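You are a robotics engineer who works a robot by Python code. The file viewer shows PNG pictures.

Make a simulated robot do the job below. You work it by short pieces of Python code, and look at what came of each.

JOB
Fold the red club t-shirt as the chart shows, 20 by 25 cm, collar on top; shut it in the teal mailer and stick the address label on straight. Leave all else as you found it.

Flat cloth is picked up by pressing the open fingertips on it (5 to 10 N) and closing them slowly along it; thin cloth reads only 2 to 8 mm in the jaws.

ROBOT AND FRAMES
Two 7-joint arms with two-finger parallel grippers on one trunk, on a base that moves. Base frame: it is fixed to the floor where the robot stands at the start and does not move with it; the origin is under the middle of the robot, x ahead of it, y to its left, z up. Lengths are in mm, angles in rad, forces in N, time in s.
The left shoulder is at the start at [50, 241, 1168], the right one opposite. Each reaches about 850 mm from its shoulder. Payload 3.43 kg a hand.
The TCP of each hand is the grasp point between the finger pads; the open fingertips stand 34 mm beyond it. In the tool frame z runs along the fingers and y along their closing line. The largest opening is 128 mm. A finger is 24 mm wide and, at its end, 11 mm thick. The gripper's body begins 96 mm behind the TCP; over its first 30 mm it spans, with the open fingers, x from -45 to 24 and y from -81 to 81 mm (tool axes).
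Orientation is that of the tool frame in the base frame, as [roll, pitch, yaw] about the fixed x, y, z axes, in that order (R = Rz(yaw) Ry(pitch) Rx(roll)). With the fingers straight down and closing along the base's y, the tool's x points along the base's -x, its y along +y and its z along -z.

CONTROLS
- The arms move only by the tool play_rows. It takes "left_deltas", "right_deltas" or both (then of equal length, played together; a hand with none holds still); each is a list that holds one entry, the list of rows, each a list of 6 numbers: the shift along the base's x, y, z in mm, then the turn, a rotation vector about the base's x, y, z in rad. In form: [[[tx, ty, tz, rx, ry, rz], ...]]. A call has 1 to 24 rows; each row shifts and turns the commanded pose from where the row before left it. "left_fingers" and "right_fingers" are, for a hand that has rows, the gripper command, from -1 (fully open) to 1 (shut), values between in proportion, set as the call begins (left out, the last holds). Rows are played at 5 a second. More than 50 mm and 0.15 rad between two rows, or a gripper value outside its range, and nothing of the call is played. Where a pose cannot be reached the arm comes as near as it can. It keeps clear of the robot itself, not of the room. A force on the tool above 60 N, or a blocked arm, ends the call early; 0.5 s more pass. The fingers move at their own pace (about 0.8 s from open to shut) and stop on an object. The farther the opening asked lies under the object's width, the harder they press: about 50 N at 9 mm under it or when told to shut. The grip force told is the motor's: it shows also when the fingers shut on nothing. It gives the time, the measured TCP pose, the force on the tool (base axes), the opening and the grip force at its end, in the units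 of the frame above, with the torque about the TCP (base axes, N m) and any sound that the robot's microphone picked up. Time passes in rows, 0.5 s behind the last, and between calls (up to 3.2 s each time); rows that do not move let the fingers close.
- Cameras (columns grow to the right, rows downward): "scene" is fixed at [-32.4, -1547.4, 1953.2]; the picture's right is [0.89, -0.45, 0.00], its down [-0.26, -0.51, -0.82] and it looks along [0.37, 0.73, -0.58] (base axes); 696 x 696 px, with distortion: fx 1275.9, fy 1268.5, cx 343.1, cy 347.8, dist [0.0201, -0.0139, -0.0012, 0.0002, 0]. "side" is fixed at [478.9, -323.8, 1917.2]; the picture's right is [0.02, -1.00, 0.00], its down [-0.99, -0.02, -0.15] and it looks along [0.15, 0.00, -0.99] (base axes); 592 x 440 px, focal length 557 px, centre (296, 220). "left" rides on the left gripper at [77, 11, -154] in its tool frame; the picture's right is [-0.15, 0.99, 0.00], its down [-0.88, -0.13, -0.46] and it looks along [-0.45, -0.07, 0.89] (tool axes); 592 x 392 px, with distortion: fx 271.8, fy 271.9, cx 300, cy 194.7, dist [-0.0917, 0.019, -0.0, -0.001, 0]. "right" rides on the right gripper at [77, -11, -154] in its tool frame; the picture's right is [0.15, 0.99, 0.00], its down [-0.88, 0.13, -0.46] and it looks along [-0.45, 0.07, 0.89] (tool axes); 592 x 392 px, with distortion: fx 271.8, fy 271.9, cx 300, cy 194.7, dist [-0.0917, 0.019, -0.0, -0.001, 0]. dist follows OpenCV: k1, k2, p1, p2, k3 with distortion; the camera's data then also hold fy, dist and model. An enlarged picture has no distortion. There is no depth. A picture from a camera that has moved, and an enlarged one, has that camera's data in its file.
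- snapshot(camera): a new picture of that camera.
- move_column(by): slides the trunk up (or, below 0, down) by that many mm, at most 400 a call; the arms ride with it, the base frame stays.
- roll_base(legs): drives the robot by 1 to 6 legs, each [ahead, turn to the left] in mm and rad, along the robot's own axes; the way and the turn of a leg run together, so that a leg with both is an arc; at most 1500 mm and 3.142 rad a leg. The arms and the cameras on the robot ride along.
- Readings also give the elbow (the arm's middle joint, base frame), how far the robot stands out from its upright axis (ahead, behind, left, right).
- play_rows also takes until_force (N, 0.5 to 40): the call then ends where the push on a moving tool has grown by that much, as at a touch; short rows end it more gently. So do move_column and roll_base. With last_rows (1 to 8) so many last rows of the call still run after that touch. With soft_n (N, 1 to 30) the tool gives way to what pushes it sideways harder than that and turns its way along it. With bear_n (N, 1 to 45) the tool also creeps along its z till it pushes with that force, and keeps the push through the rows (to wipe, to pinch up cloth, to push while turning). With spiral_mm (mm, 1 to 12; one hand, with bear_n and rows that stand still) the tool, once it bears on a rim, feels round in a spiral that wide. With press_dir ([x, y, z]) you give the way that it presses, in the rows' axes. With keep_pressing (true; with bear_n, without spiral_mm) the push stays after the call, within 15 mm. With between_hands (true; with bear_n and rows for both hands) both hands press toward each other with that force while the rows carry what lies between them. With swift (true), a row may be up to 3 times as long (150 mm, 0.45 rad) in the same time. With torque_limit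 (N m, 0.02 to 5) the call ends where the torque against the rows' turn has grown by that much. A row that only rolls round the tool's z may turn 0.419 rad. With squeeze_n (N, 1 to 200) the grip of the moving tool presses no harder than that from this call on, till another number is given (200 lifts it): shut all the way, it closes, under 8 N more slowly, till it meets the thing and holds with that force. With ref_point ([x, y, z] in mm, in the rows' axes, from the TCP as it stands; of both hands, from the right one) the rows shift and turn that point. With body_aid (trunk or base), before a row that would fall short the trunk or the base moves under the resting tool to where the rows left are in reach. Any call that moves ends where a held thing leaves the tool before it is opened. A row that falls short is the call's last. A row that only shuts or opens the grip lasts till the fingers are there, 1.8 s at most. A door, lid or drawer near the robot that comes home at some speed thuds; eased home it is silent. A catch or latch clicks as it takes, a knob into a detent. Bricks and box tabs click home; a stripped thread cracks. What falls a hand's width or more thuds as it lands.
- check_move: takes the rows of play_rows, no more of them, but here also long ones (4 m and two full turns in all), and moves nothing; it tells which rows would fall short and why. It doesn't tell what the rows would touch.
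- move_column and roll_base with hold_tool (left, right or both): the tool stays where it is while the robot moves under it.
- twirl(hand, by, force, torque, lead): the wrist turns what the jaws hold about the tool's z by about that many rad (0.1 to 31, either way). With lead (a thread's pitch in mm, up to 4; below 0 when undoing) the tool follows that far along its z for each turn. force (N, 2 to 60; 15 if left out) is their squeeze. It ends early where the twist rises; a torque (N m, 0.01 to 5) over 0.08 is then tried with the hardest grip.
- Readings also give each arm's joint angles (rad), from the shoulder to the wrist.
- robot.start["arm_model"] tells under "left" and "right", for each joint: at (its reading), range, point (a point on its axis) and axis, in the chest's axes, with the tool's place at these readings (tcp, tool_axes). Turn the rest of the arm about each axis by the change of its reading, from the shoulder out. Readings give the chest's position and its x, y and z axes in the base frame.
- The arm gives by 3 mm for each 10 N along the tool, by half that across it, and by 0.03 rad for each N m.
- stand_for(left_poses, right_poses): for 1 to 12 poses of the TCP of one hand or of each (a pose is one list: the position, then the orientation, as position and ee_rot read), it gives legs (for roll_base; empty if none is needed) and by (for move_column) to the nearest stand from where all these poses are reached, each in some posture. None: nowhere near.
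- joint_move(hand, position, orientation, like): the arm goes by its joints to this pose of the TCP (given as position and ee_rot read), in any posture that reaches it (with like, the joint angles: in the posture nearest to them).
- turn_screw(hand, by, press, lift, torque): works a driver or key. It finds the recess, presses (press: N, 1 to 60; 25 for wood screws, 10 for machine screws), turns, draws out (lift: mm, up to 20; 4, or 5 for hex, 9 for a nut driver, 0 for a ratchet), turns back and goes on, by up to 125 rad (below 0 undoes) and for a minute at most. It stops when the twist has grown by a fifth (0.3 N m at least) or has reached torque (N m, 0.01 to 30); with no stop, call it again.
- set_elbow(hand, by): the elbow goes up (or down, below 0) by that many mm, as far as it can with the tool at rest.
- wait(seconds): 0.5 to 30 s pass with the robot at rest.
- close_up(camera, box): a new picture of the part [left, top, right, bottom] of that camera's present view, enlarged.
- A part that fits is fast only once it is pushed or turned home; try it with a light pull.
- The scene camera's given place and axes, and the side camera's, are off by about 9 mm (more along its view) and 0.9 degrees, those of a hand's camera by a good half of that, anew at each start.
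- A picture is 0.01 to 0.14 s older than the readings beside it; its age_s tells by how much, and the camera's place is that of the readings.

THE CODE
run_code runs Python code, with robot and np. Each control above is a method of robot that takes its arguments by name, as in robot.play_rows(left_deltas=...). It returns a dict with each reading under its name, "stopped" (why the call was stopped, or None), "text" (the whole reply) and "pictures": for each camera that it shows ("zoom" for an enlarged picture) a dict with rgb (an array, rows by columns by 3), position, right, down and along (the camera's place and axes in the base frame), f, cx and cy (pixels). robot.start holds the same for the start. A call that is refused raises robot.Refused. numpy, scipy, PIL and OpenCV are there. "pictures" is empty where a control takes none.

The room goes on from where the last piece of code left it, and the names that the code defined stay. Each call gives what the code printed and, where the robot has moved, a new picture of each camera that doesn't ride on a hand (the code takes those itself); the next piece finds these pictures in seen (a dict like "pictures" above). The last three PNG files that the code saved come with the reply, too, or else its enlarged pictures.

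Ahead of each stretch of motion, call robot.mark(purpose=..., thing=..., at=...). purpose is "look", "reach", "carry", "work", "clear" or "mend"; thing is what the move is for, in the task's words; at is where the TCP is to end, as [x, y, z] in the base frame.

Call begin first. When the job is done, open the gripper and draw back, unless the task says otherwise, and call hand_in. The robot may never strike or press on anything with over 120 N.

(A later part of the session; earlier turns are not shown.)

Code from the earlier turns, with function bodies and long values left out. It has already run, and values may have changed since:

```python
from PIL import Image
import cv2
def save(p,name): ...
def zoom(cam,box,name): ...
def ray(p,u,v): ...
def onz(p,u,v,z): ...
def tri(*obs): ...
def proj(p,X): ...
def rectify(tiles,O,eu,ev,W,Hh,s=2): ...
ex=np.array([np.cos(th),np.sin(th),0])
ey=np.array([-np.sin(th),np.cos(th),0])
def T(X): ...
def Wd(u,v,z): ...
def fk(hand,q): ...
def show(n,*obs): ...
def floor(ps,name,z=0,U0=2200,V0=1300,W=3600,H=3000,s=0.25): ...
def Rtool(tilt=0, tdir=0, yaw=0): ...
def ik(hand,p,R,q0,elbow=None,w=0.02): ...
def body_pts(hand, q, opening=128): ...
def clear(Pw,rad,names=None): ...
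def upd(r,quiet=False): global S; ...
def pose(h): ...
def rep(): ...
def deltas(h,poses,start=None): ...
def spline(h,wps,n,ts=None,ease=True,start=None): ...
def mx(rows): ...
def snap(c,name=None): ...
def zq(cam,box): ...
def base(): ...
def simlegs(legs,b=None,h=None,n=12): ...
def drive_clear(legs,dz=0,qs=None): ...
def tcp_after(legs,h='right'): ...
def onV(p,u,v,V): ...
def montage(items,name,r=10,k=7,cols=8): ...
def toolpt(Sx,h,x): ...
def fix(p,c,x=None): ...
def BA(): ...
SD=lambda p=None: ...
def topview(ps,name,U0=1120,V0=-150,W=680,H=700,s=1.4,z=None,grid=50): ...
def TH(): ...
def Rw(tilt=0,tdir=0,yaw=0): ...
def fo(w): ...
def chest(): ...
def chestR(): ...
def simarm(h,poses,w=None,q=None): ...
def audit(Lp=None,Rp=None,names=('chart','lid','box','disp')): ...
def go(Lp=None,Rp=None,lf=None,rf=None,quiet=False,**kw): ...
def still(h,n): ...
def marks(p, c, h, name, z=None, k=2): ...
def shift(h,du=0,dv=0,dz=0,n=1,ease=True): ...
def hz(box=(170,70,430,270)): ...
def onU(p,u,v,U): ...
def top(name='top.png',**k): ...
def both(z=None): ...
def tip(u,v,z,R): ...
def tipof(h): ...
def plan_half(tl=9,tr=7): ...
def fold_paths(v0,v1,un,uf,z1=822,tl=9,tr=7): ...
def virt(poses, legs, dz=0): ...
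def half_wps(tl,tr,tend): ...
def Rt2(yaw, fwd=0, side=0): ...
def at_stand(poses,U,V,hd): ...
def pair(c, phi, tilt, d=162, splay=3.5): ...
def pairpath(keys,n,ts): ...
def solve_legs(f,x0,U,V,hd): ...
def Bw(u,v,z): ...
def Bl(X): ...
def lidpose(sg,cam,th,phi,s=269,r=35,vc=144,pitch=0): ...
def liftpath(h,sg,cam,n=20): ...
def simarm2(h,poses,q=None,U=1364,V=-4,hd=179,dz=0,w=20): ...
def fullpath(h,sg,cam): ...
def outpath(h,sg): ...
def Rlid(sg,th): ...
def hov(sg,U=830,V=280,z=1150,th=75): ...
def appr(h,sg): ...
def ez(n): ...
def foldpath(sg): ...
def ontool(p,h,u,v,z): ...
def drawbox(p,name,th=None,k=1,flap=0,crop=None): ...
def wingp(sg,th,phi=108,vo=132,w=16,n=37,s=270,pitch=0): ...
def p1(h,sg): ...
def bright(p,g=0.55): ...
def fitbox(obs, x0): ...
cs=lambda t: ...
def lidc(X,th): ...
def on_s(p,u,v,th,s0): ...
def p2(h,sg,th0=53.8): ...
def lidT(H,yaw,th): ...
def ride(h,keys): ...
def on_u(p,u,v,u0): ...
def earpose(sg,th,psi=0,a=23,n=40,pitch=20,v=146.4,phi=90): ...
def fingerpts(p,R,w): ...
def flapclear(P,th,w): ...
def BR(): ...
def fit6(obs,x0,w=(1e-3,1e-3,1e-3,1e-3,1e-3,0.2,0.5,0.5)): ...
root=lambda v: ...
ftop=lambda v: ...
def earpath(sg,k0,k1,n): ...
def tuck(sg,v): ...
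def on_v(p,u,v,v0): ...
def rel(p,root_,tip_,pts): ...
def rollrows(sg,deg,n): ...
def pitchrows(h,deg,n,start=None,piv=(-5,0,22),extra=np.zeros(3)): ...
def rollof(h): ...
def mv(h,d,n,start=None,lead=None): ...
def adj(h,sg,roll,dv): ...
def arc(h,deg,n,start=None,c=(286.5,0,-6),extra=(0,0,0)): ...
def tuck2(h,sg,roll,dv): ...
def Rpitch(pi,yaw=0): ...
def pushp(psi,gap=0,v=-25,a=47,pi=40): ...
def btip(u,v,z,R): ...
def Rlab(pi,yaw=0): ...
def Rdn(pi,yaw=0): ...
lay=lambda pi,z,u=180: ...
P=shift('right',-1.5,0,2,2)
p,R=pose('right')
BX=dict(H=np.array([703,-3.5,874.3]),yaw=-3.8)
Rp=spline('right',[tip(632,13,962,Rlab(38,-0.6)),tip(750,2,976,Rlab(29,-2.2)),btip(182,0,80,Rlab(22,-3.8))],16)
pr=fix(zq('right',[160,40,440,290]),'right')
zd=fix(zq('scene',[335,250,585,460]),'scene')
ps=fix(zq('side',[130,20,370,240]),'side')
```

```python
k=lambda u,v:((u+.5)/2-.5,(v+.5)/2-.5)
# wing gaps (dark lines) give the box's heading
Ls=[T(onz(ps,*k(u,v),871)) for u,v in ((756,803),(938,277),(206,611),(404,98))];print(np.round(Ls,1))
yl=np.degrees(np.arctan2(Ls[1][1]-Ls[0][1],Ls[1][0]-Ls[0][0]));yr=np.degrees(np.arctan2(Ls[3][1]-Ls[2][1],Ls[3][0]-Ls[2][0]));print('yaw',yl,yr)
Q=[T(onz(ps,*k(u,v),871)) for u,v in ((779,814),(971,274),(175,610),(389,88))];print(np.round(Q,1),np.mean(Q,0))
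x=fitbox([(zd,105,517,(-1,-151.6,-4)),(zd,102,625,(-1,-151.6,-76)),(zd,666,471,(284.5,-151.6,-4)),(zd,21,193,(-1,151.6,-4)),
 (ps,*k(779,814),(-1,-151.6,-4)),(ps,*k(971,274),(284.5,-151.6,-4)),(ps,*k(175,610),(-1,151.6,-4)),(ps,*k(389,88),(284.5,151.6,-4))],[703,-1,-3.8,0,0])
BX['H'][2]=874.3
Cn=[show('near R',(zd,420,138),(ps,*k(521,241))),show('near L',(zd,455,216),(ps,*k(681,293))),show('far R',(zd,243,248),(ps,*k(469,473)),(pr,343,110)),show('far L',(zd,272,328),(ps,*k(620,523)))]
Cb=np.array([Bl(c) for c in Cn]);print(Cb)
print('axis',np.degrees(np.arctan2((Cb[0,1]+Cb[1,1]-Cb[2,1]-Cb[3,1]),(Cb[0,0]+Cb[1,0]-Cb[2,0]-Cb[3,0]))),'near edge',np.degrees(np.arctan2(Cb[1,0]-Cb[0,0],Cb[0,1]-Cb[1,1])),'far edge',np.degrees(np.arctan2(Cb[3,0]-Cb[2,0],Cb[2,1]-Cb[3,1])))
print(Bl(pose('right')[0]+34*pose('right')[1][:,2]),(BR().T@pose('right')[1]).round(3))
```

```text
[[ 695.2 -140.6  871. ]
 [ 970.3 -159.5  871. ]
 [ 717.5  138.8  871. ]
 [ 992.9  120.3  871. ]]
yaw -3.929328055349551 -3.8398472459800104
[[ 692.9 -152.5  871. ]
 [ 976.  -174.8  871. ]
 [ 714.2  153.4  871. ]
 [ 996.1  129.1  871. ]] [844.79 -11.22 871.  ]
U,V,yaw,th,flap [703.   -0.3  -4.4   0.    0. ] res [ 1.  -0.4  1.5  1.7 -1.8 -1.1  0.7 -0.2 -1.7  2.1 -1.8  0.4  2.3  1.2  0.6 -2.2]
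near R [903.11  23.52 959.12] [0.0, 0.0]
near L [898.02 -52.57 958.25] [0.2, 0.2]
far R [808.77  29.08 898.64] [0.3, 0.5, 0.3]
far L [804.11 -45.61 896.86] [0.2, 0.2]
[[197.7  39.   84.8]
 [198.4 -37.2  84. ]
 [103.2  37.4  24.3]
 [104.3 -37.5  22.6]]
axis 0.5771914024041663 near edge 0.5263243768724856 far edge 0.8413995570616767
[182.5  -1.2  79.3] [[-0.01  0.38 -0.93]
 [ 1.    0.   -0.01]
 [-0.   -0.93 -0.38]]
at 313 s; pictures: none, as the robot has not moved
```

```python
from scipy.optimize import minimize
BX=dict(H=np.array([703.2,-1.1,874.3]),yaw=-4.05)
print(Bl(Wd(844.8,-11.2,871)),[Bl(c) for c in Cn])
ZL=871.3-874.3
def shape(h,a1):
    kap=np.radians(0.242);z1=h-21.6*np.sin(np.radians(a1))
    def E(a):
        z2=z1-38*np.sin(a[0]);z3=z2-38*np.sin(a[1])
        return ((a[0]-np.radians(a1))**2+(a[1]-a[0])**2)/(2*kap)+(z1+z2)/2+(z2+z3)/2+20*(min(z2,0)**2+min(z3,0)**2)
    a=minimize(E,np.radians([a1,a1])).x
    return 21.6*np.cos(np.radians(a1))+38*np.cos(a).sum(),np.degrees(a).round(1),round(z1-38*np.sin(a).sum(),1)
for h in (82,56,50,40,30,22,18): print(h,shape(h,20))
UF=85.
def layp(h,pi=20): return btip(UF+shape(h,pi)[0],-0.9,ZL+h,Rlab(pi,-4.05))
Rp=spline('right',[layp(60)],4)+[layp(60-42*s) for s in ez(9)]
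print([Bl(p+34*R[:,2]) for p,R in Rp])
RLp=Rdn(68,-42)
Lp=spline('left',[btip(110,-90,62,Rdn(66,-40)),btip(101,0,26,RLp)],13)
audit(Lp,Rp,('box',))
audit([btip(101,0,2,RLp)],Rp[-1:],('box',))
```

```text
[142.   -0.1  -3.3] [array([197.7,  38.7,  84.8]), array([198. , -37.6,  84. ]), array([103.2,  37.6,  24.3]), array([103.8, -37.3,  22.6])]
82 (np.float64(81.19524358868773), array([34.9, 38.5]), np.float64(29.2))
56 (np.float64(81.19524361076544), array([34.9, 38.5]), np.float64(3.2))
50 (np.float64(83.20231092772949), array([32.9, 35.4]), np.float64(-0.0))
40 (np.float64(88.93279891438287), array([26. , 24.9]), np.float64(-0.0))
30 (np.float64(92.78420295791146), array([19.6, 15.1]), np.float64(-0.0))
22 (np.float64(94.72130424325772), array([14.7,  7.5]), np.float64(-0.0))
18 (np.float64(95.33997581537167), array([12.3,  3.9]), np.float64(-0.0))
[array([179.1,  -1.3,  74.9]), array([174.2,  -1.2,  68.2]), array([169.4,  -1. ,  61.4]), array([166.2,  -0.9,  57. ]), array([166.2,  -0.9,  53.7]), array([166.5,  -0.9,  49.4]), array([169.9,  -0.9,  44.4]), array([173. ,  -0.9,  38.9]), array([175.6,  -0.9,  33.1]), array([177.6,  -0.9,  27.6]), array([179. ,  -0.9,  22.6]), array([179.8,  -0.9,  18.3]), array([180.3,  -0.9,  15. ])]
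left err 0.0 {'box': 23} qend [ 1.33  0.35 -1.45  1.41  1.21 -1.21  0.35] step (np.float64(21.4), np.float64(0.019))
right err 0.0 {'box': -2} qend [ 1.32 -0.05 -2.18  1.77  0.15 -1.8   0.66] step (np.float64(8.5), np.float64(0.011))
arm-arm 43
every row is in reach
left err 0.0 {'box': -1} qend [ 1.29  0.35 -1.46  1.39  1.19 -1.17  0.34] step (np.float64(225.4), np.float64(0.16))
right err 0.0 {'box': -2} qend [ 1.32 -0.05 -2.18  1.77  0.15 -1.8   0.66] step (np.float64(65.5), np.float64(0.037))
arm-arm 36
every row is in reach
at 313 s; pictures: scene, side
```

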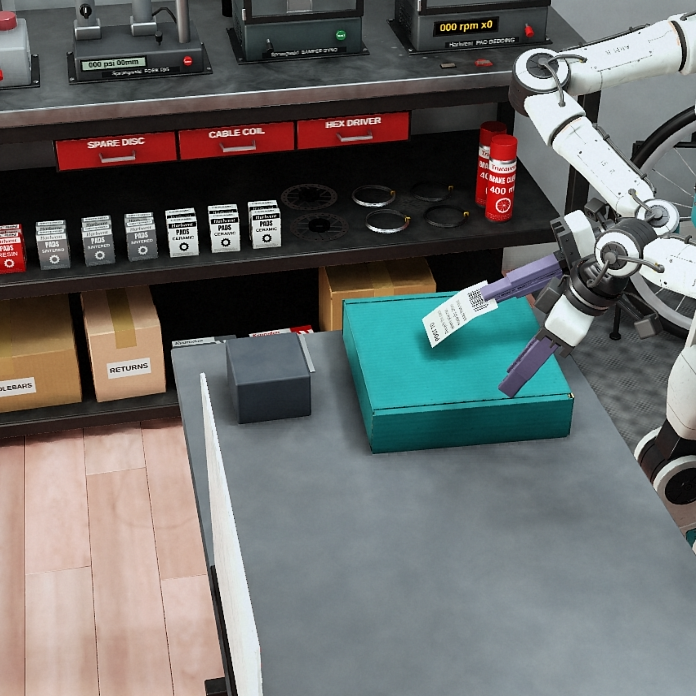

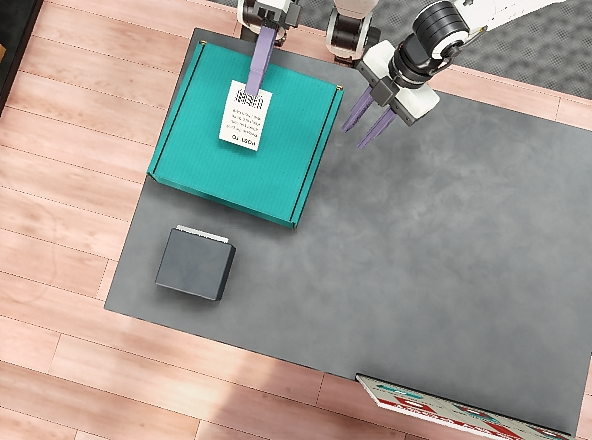

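```python
Lp=spline('left',[btip(108,-85,50,Rdn(67,-41))],len(Rp))
robot.mark(purpose='carry',thing='address label',at=Rp[-1][0].round().tolist())
go(Lp,Rp,lf=fo(26))
print(Bl(pose('right')[0]+34*pose('right')[1][:,2]))
pr=fix(zq('right',[200,60,420,260]),'right');save(pr,'r.png')
pl=fix(zq('left',[140,100,460,310]),'left');save(pl,'l.png')
ps=fix(zq('side',[130,20,370,240]),'side');a=topview([ps],'top.png',U0=1010,V0=170,W=360,H=330,s=2.6,z=872)
```

```text
t 316.4 stopped None base [1340.1, -355.8, 2.875] chest z 1221.9 out [600.0, 280.0, 470.0, 300.0]
  left T [ 815.4 -102.4  956.3] F [0.8 1.7 0.4] w 26.2 g 0.1 elb [1072. -398. 1165.] q [ 1.34  0.6  -1.4   1.57  1.28 -1.22  0.26]
  right T [915.2 -16.8 901.4] F [ 3.2 -1.1  0. ] w 0.1 g 50.3 elb [1045.  212. 1132.] q [ 1.31 -0.04 -2.17  1.78  0.14 -1.8   0.64]
["left joints allow a turn about the tool's z of: [3.316, -2.793]", "right joints allow a turn about the tool's z of: [3.316, -1.396]"]
[180.6  -0.7  15.4]
at 316 s; pictures: scene, side, r.png, l.png, top.png
```

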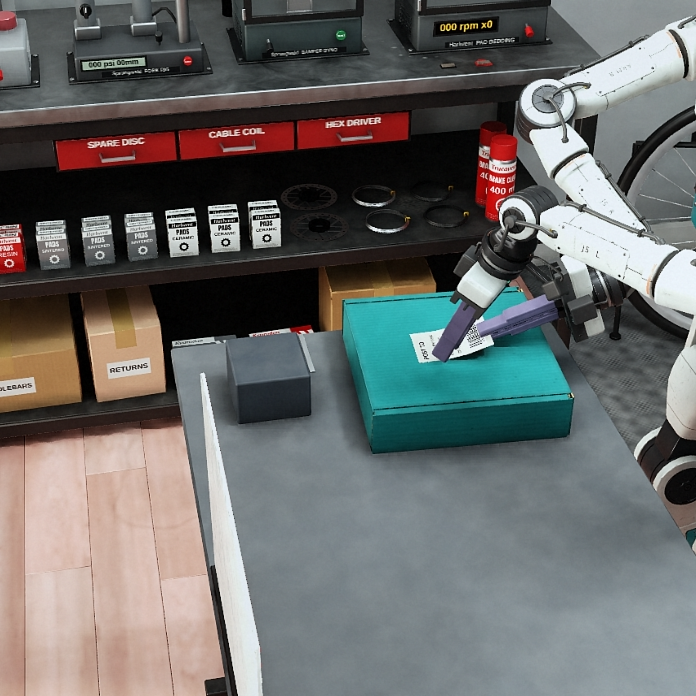

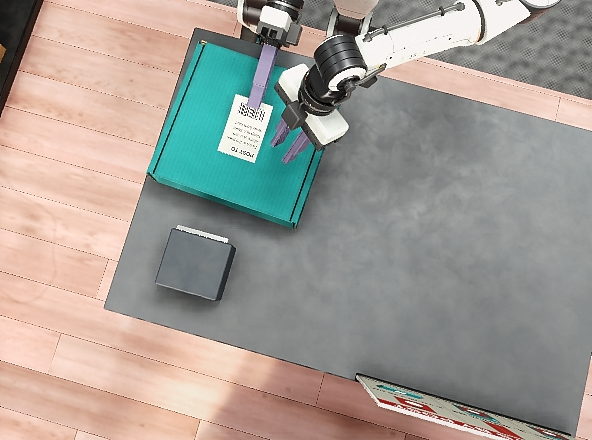

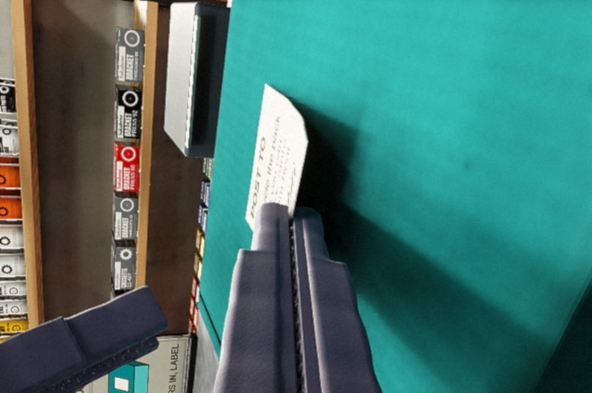

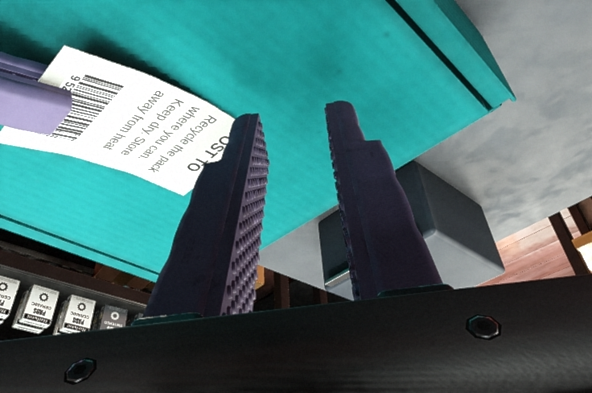

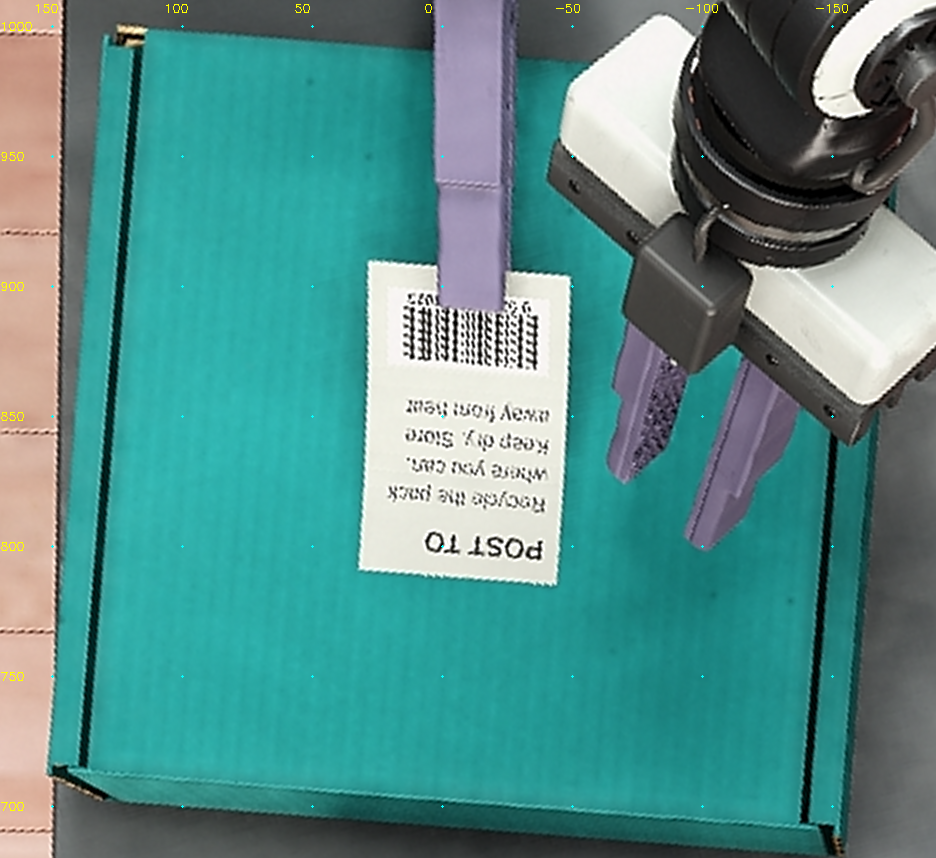

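```python
Lp=spline('left',[btip(98,-18,30,RLp),btip(96,7,5,RLp)],7)
audit(Lp,still('right',7),('box',))
robot.mark(purpose='work',thing='address label',at=btip(96,7,1,RLp)[0].round().tolist())
go(Lp,None,quiet=True)
go(still('left',5),None,bear_n=12,press_dir=[0,0,-1],keep_pressing=True)
print(Bl(pose('left')[0]+34*pose('left')[1][:,2]))
pr=fix(zq('right',[200,60,420,260]),'right');save(pr,'r.png')
pl=fix(zq('left',[140,60,460,270]),'left');save(pl,'l.png')
zd=fix(zq('scene',[390,280,550,400]),'scene');save(zd,'d.png')
```

```text
left err 0.0 {'box': 2} qend [ 1.3   0.32 -1.46  1.35  1.19 -1.17  0.33] step (np.float64(18.7), np.float64(0.006))
right err 0.0 {'box': -1} qend [ 1.31 -0.05 -2.17  1.78  0.14 -1.8   0.64] step (np.float64(0.0), np.float64(0.0))
arm-arm 44
every row is in reach
t 319.6 stopped None base [1340.1, -355.8, 2.875] chest z 1221.9 out [610.0, 280.0, 380.0, 300.0]
  left T [809.1  -9.1 907. ] F [ 2.  -2.8 12.1] w 26.2 g 0.2 elb [1045. -317. 1138.] q [ 1.28  0.31 -1.45  1.35  1.17 -1.18  0.34]
  right T [915.3 -17.2 901.1] F [ 1.5 -1.2 -0.8] w 0.1 g 50.3 elb [1045.  211. 1130.] q [ 1.31 -0.05 -2.17  1.77  0.13 -1.81  0.65]
["left joints allow a turn about the tool's z of: [3.316, -3.316]"]
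[95.9  7.2  1.2]
at 320 s; pictures: scene, side, r.png, l.png, d.png
```

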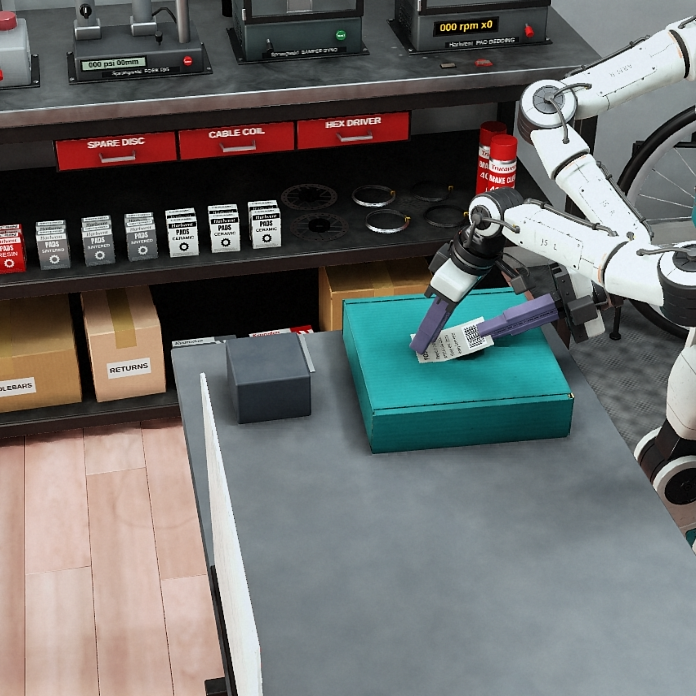

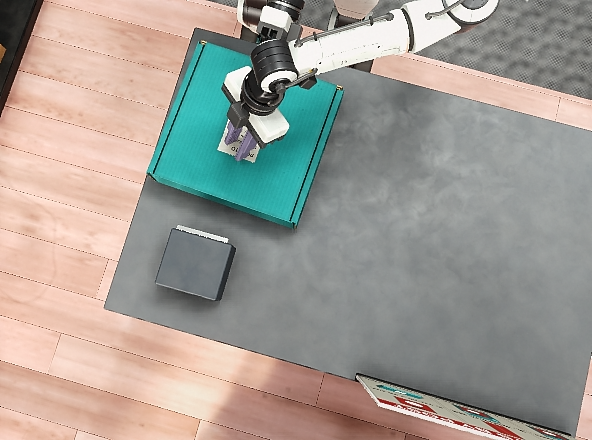

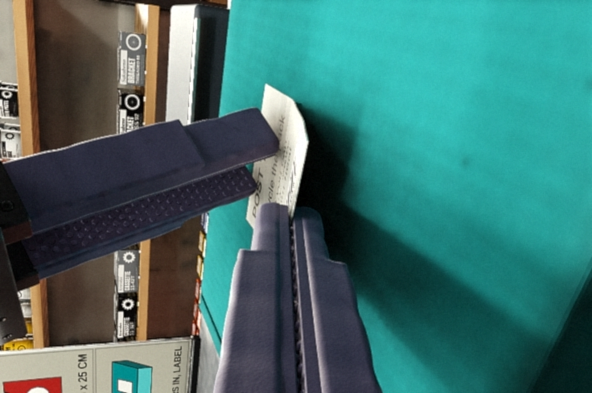

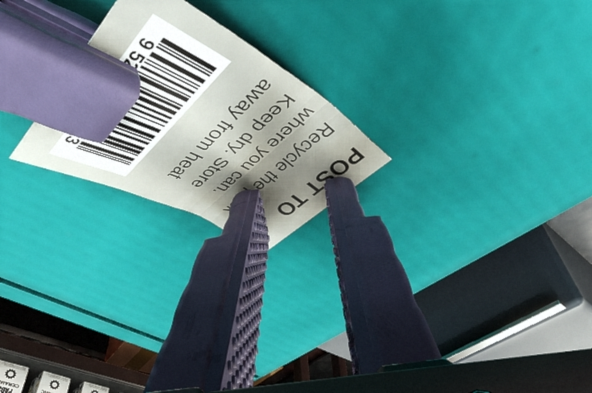

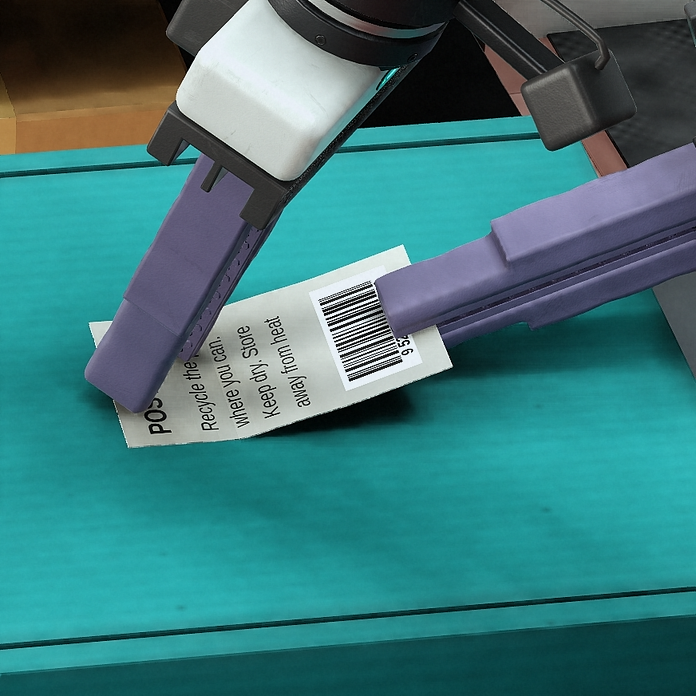

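```python
p,R=pose('right');st=(p+[0,0,1.5],R)
Rp=[st,st]+spline('right',[(st[0]-26*R[:,2],R),btip(232,45,48,Rlab(26,0)),btip(250,190,110,Rlab(45,12))],13,ts=[.28,.52,1],start=st)
audit(still('left',len(Rp)),Rp,('box',))
robot.mark(purpose='clear',thing='address label',at=Rp[-1][0].round().tolist())
go(None,Rp,rf=fo(13.5))
pl=fix(zq('left',[120,30,440,260]),'left');save(pl,'l.png')
zd=fix(zq('scene',[390,280,550,400]),'scene');save(zd,'d.png')
```

```text
left err 0.0 {'box': -2} qend [ 1.28  0.31 -1.45  1.35  1.17 -1.18  0.34] step (np.float64(0.0), np.float64(0.0))
right err 23.8 {'box': 0} qend [ 1.37  1.05 -1.53  2.49  0.75 -1.34 -0.28] step (np.float64(29.9), np.float64(0.079))
arm-arm 42
right hand would fall short: row 12, 13, 14, 15 (row 12: joint 4 at its end (1 is at the shoulder); short by 7.0 mm and 0.017 rad; the last pose is in reach with the trunk moved by -200.0 mm; with body_aid the robot looks for a place from which the rows are in reach)
t 323.2 stopped None base [1340.1, -355.8, 2.875] chest z 1224.1 out [610.0, 280.0, 380.0, 450.0]
  left T [809.  -9. 907.] F [ 1.4 -2.6 11.4] w 26.2 g 0.0 elb [1044. -316. 1140.] q [ 1.28  0.31 -1.45  1.35  1.16 -1.17  0.34]
  right T [984.4 105.6 975.6] F [ 2.7 -1.6 -0.2] w 13.0 g 0.0 elb [1065.  382. 1240.] q [ 1.67  0.52 -2.17  2.5   0.31 -1.59  0.5 ]
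['right hand out of reach, approached as far as the arm can: row 12 (row 12: joint 4 at its end (1 is at the shoulder); short by 7.0 mm and 0.017 rad)', "right joints allow a turn about the tool's z of: [4.189, -4.014]"]
at 323 s; pictures: scene, side, l.png, d.png
```

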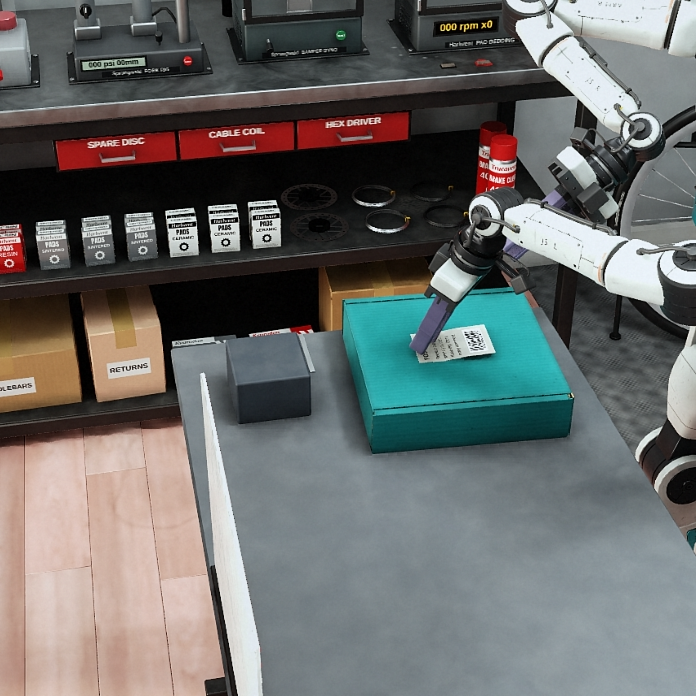

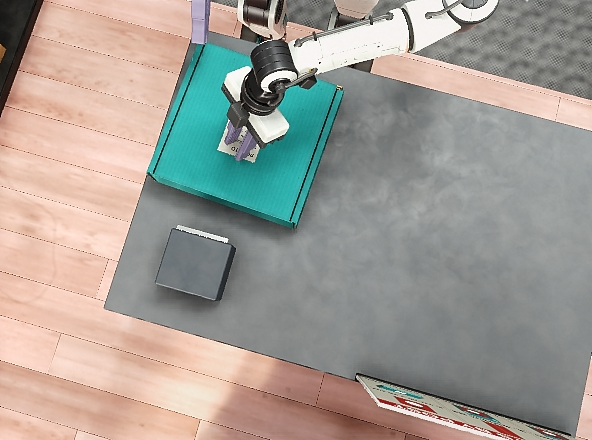

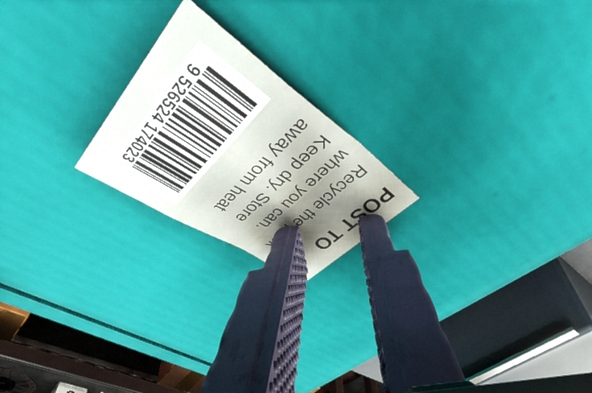

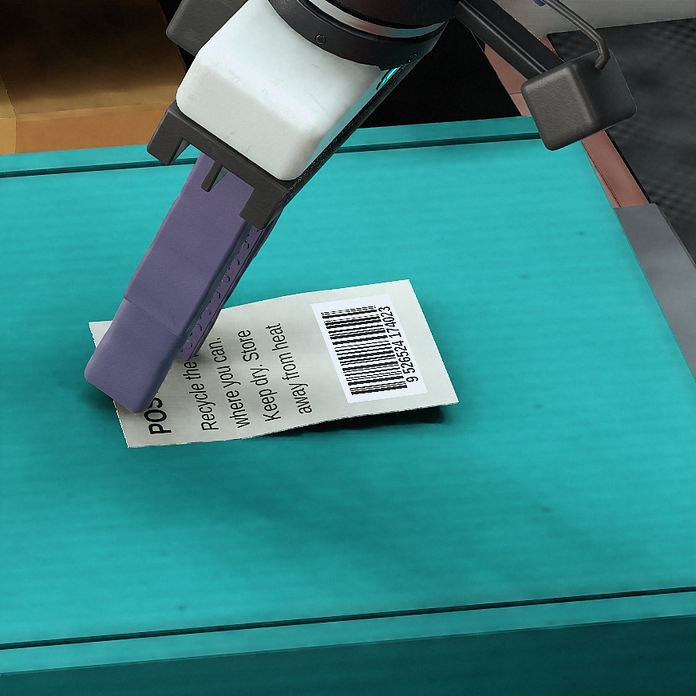

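```python
p,R=pose('right');print(Bl(p+34*R[:,2]),np.degrees(np.arcsin(-R[2,2])))
Rs=Rlab(40,6)
Rp=spline('right',[btip(228,112,ZL+18,Rs)],5)
Lw=[btip(96+90*s,7,1.2,RLp) for s in ez(12)]
audit(Lw,Rp[-1:]*12,('box',))
robot.mark(purpose='reach',thing='teal mailer',at=Rp[-1][0].round().tolist())
go(None,Rp,quiet=True)
go(None,still('right',4),bear_n=12,press_dir=[0,0,-1],keep_pressing=True)
p,R=pose('left');Lw=[(p+BR()@np.array([90*s,0,0]),R) for s in ez(12)];Lw+=Lw[-1:]
robot.mark(purpose='work',thing='address label',at=Lw[-1][0].round().tolist())
go(Lw,None,bear_n=12,press_dir=[0,0,-1])
print(Bl(pose('left')[0]+34*pose('left')[1][:,2]))
pl=fix(zq('left',[170,90,490,300]),'left');save(pl,'l.png')
zd=fix(zq('scene',[390,280,550,400]),'scene');save(zd,'d.png')
```

```text
[246.3 121.3  80.8] 37.07892115698412
left err 0.0 {'box': -2} qend [ 1.24  0.46 -1.48  1.76  1.05 -1.25  0.61] step (np.float64(9.2), np.float64(0.008))
right err 0.0 {'box': -2} qend [ 1.54  0.47 -2.23  2.31  0.23 -1.48  0.53] step (np.float64(68.0), np.float64(0.056))
arm-arm 37
every row is in reach
t 325.6 stopped None base [1340.1, -355.8, 2.875] chest z 1224.0 out [610.0, 280.0, 380.0, 430.0]
  left T [809.2  -9.1 907. ] F [ 0.7 -2.6 12.2] w 26.2 g 0.0 elb [1044. -316. 1139.] q [ 1.28  0.31 -1.45  1.35  1.16 -1.17  0.34]
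  right T [965.   97.6 904.3] F [ 4.2  0.8 11.8] w 12.3 g 0.0 elb [1059.  367. 1196.] q [ 1.52  0.46 -2.24  2.29  0.19 -1.49  0.54]
["right joints allow a turn about the tool's z of: [4.014, -3.84]"]
t 328.5 stopped None base [1340.1, -355.8, 2.875] chest z 1223.8 out [520.0, 280.0, 420.0, 440.0]
  left T [896.1 -14.2 906.9] F [-5.  -0.2 12.3] w 25.8 g 0.0 elb [1063. -360. 1127.] q [ 1.22  0.46 -1.46  1.77  1.02 -1.24  0.61]
  right T [966.   97.  904.3] F [ 7.1  0.8 12.7] w 12.4 g 0.1 elb [1059.  367. 1196.] q [ 1.52  0.46 -2.24  2.3   0.2  -1.49  0.54]
["left joints allow a turn about the tool's z of: [3.84, -3.316]"]
[182.6   8.7   1.4]
at 329 s; pictures: scene, side, l.png, d.png
```

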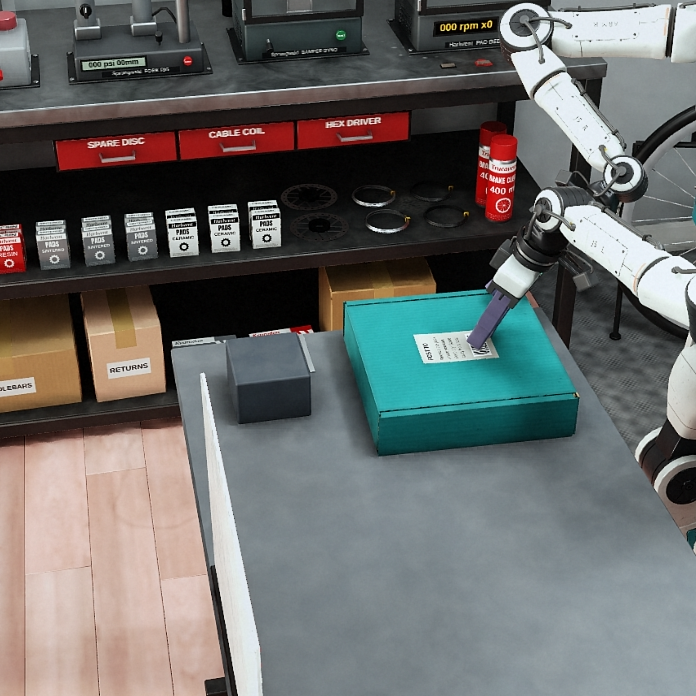

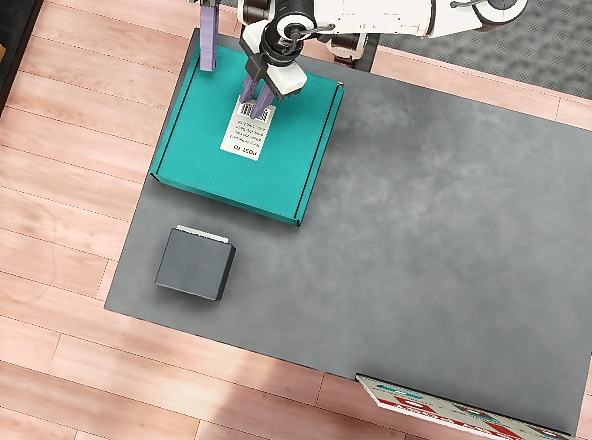

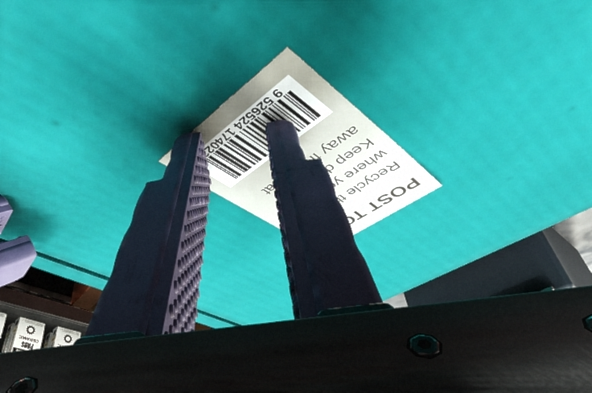

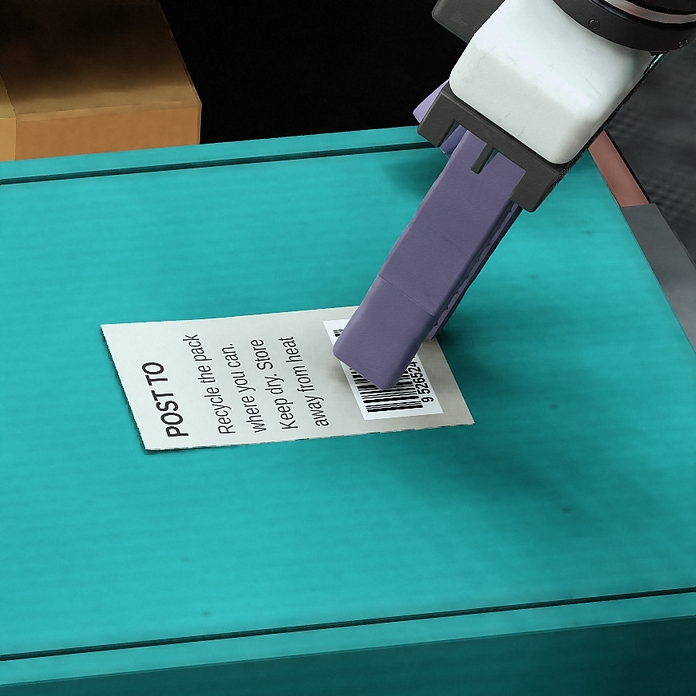

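```python
Lp=spline('left',[(pose('left')[0]+[0,0,30],pose('left')[1]),btip(165,-95,75,Rdn(64,-45))],8,ts=[.35,1])
Rp=spline('right',[(pose('right')[0]+[0,0,30],pose('right')[1]),btip(205,150,70,Rlab(42,10))],8,ts=[.4,1])
audit(Lp,Rp,('box',))
robot.mark(purpose='clear',thing='address label',at=Lp[-1][0].round().tolist())
go(Lp,Rp,lf=fo(60),rf=fo(40))
ps=fix(zq('side',[130,20,370,240]),'side');a=topview([ps],'top.png',U0=1020,V0=170,W=360,H=340,s=2.6,z=872)
zd=fix(zq('scene',[400,300,516,390]),'scene');save(zd,'d.png')
Image.fromarray(np.hstack([snap('left')['rgb'],snap('right')['rgb']])).save('hands.png')
```

```text
left err 0.0 {'box': 5} qend [ 1.3   0.78 -1.33  1.86  1.27 -1.24  0.3 ] step (np.float64(30.1), np.float64(0.018))
right err 0.0 {'box': -2} qend [ 1.78  0.73 -2.22  2.4   0.38 -1.23  0.31] step (np.float64(15.4), np.float64(0.022))
arm-arm 38
every row is in reach
t 331.1 stopped None base [1340.1, -355.8, 2.875] chest z 1222.6 out [560.0, 280.0, 510.0, 510.0]
  left T [ 874.7 -119.2  971.6] F [ 0.8 -0.3  0.6] w 59.8 g 0.0 elb [1104. -443. 1160.] q [ 1.28  0.77 -1.32  1.87  1.26 -1.26  0.3 ]
  right T [941.8 138.8 962.6] F [ 2.1 -0.6 -0.6] w 40.4 g 0.1 elb [1105.  439. 1255.] q [ 1.76  0.74 -2.2   2.4   0.39 -1.23  0.28]
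["left joints allow a turn about the tool's z of: [3.316, -2.793]", "right joints allow a turn about the tool's z of: [4.363, -3.665]"]
at 331 s; pictures: scene, side, top.png, d.png, hands.png
```

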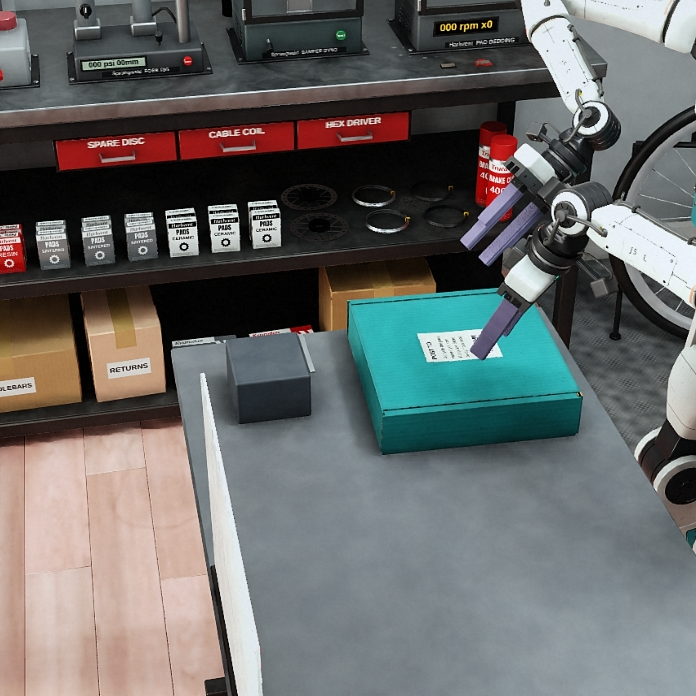

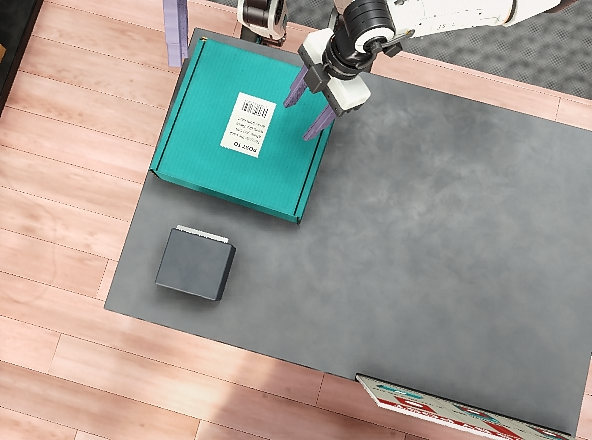

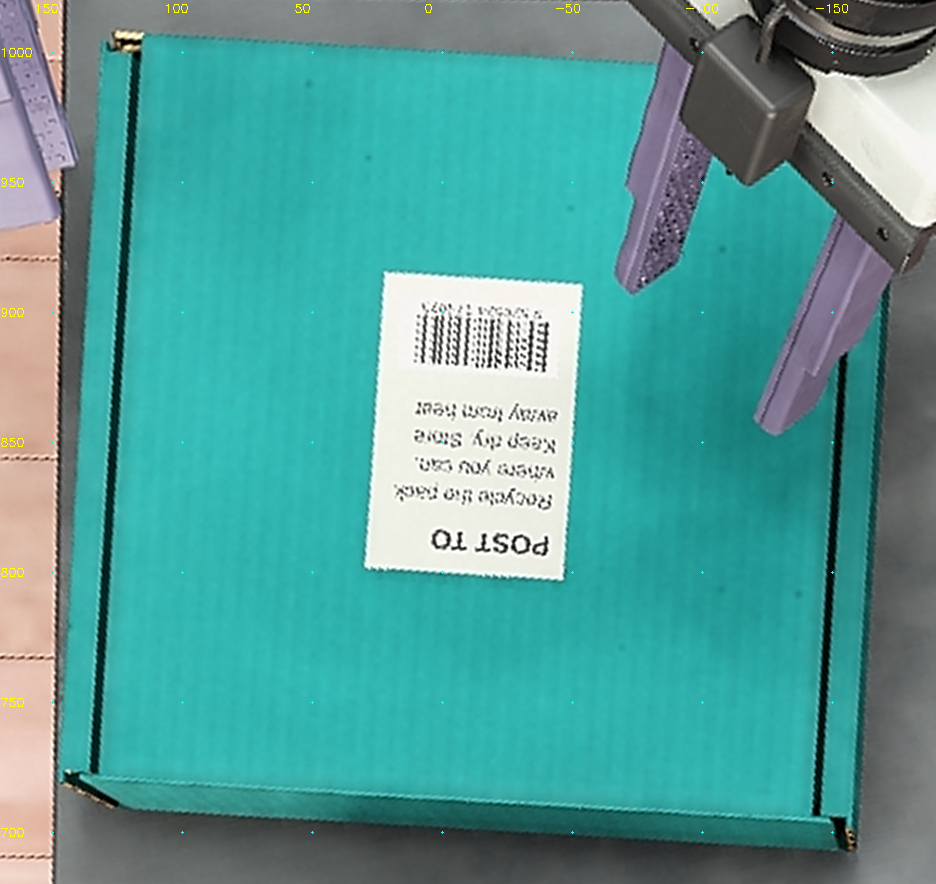

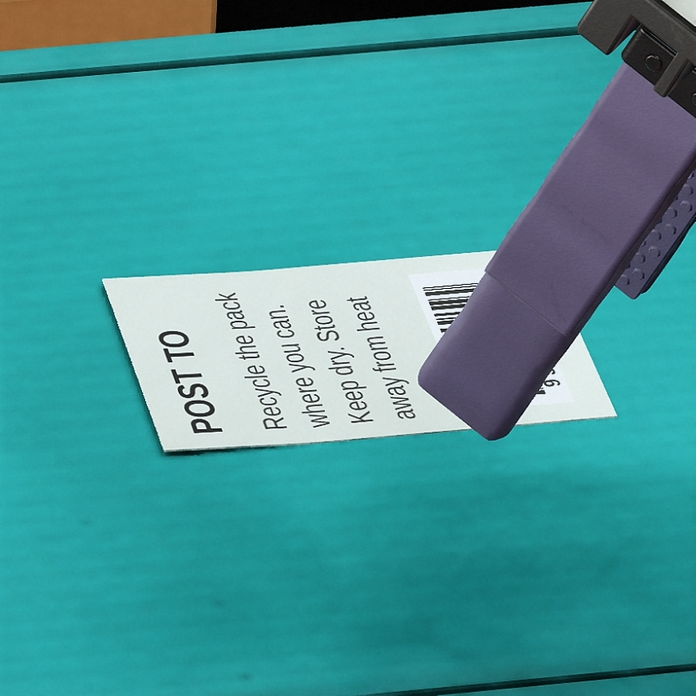

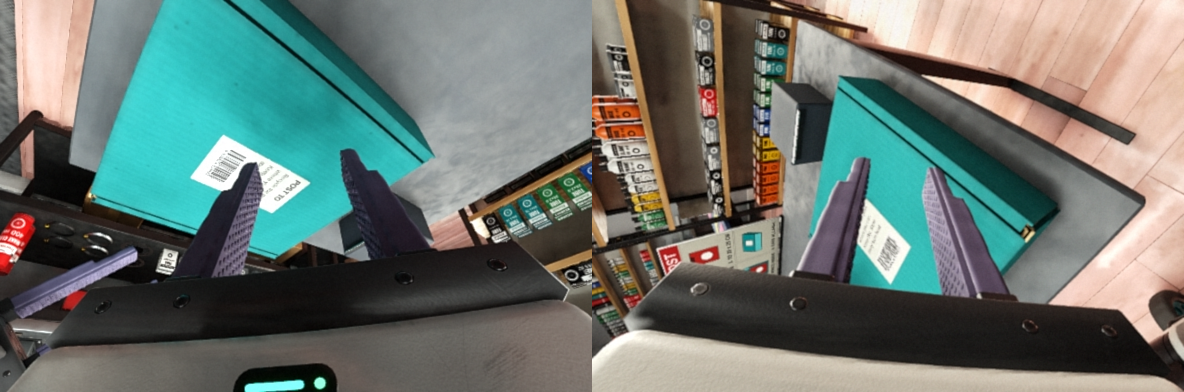

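```python
zl=fix(zq('left',[180,125,320,225]),'left');save(zl,'l.png')
zr=fix(zq('right',[250,190,340,295]),'right');save(zr,'r.png')
zs=fix(zq('side',[200,85,300,165]),'side');save(zs,'s.png')
```

```text
at 331 s; pictures: l.png, r.png, s.png
```

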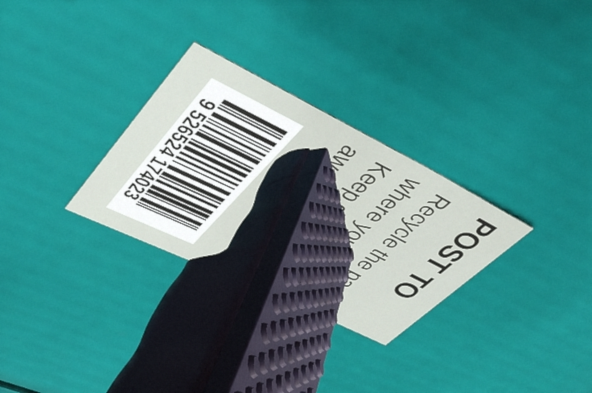

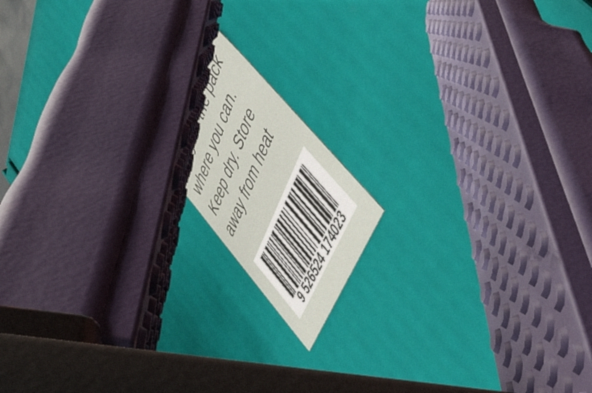

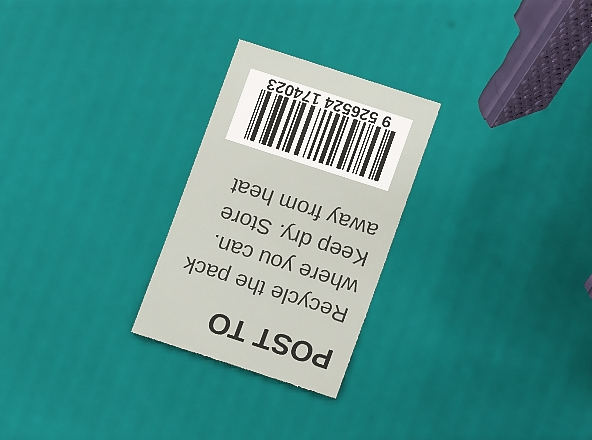

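```python
nl=show('near L',(zl,194,42),(zs,440,103),(zd,616,416));nr=show('near R',(zl,65,208),(zs,239,39),(zr,384,212))
fl=show('far L',(zl,533,228),(zs,336,397),(zd,164,451));fr=show('far R',(zl,386,345),(zs,131,332),(zd,103,279))
# left edge's straightness in the scene view: height over the straight line of its near two thirds
for u,v in ((164,451),(230,448),(300,443),(380,437),(450,431),(540,423),(616,416)):
    o,r=ray(zd,u,v);d=nl-fl;n=np.cross(d,[0,0,1]);X=o+r*((nl-o)@n)/(r@n);print(T(X).round(1))
im=np.asarray(zd['rgb'])[400:480,140:340];Image.fromarray(cv2.resize(im,None,fx=5,fy=5,interpolation=cv2.INTER_CUBIC)).save('d2.png')
```

```text
near L [910.05 -53.23 873.06] [1.6, 0.5, 1.5]
near R [914.79  22.64 873.22] [0.9, 0.6, 0.7]
far L [797.13 -45.92 874.14] [1.6, 0.6, 1.2]
far R [801.62  29.33 874.49] [1.2, 0.2, 1.1]
[797.1 -45.9 872.7]
[813.6 -47.  871.8]
[831.1 -48.1 871.5]
[851.2 -49.4 871.2]
[868.8 -50.6 871.1]
[891.4 -52.  871.1]
[910.6 -53.3 871.2]
at 331 s; pictures: d2.png
```

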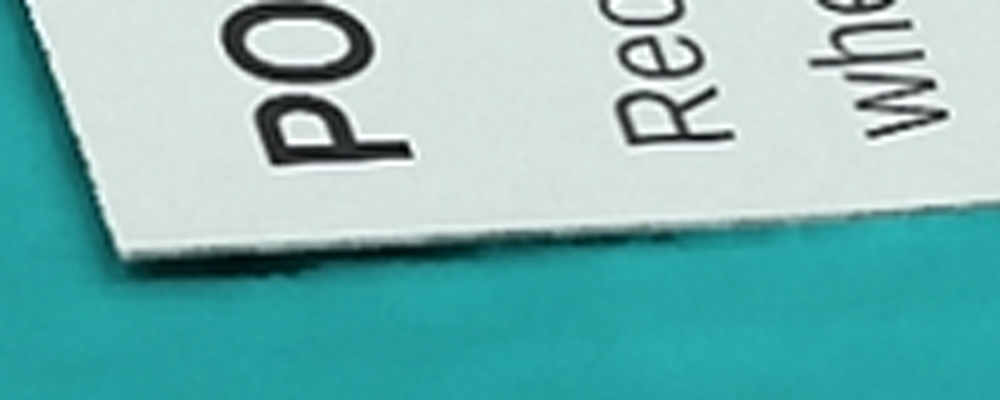

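```python
fc=(fl+fr)/2;ax=((nl+nr)/2-fc);ax[2]=0;ax/=np.linalg.norm(ax);print(T(fc),np.degrees(np.arctan2(ax@ey,ax@ex)))
Rq=Rdn(72,-10)
con=fc+9*ax;con[2]=871.5
tp=con-11*Rq[:,0]
Lp=spline('left',[(tp+[0,0,32]+Wd(6,-16,0)-34*Rq[:,2],Rq),(tp+[0,0,5]-34*Rq[:,2],Rq)],10)
audit(Lp,still('right',10),('box',))
robot.mark(purpose='work',thing='address label',at=(tp-34*Rq[:,2]).round().tolist())
go(Lp,None,lf=fo(28),quiet=True)
go(still('left',9),None,bear_n=18,press_dir=[0,0,-1])
print(tipof('left'))
pl=fix(zq('left',[200,100,400,250]),'left');save(pl,'l.png')
zd=fix(zq('scene',[400,300,516,390]),'scene');save(zd,'d.png')
```

```text
[799.37  -8.3  874.32] -3.5443930012175775
left err 0.0 {'box': 2} qend [ 1.29  0.19 -1.42  1.28  1.03 -1.39  0.93] step (np.float64(23.7), np.float64(0.088))
right err 0.0 {'box': 39} qend [ 1.76  0.74 -2.2   2.4   0.39 -1.23  0.28] step (np.float64(0.0), np.float64(0.0))
arm-arm 78
every row is in reach
t 335.5 stopped None base [1340.1, -355.8, 2.875] chest z 1222.1 out [600.0, 280.0, 340.0, 510.0]
  left T [808.   -9.1 907. ] F [ 2.9 -3.  18.7] w 27.8 g 0.7 elb [1038. -279. 1137.] q [ 1.28  0.19 -1.43  1.28  1.02 -1.37  0.93]
  right T [943.2 138.4 962.7] F [ 2.6 -0.4 -1.1] w 40.4 g 0.0 elb [1104.  438. 1254.] q [ 1.75  0.74 -2.2   2.4   0.39 -1.23  0.28]
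["left joints allow a turn about the tool's z of: [4.014, -2.618]"]
[797.47  -7.06 874.74]
at 336 s; pictures: scene, side, l.png, d.png
```

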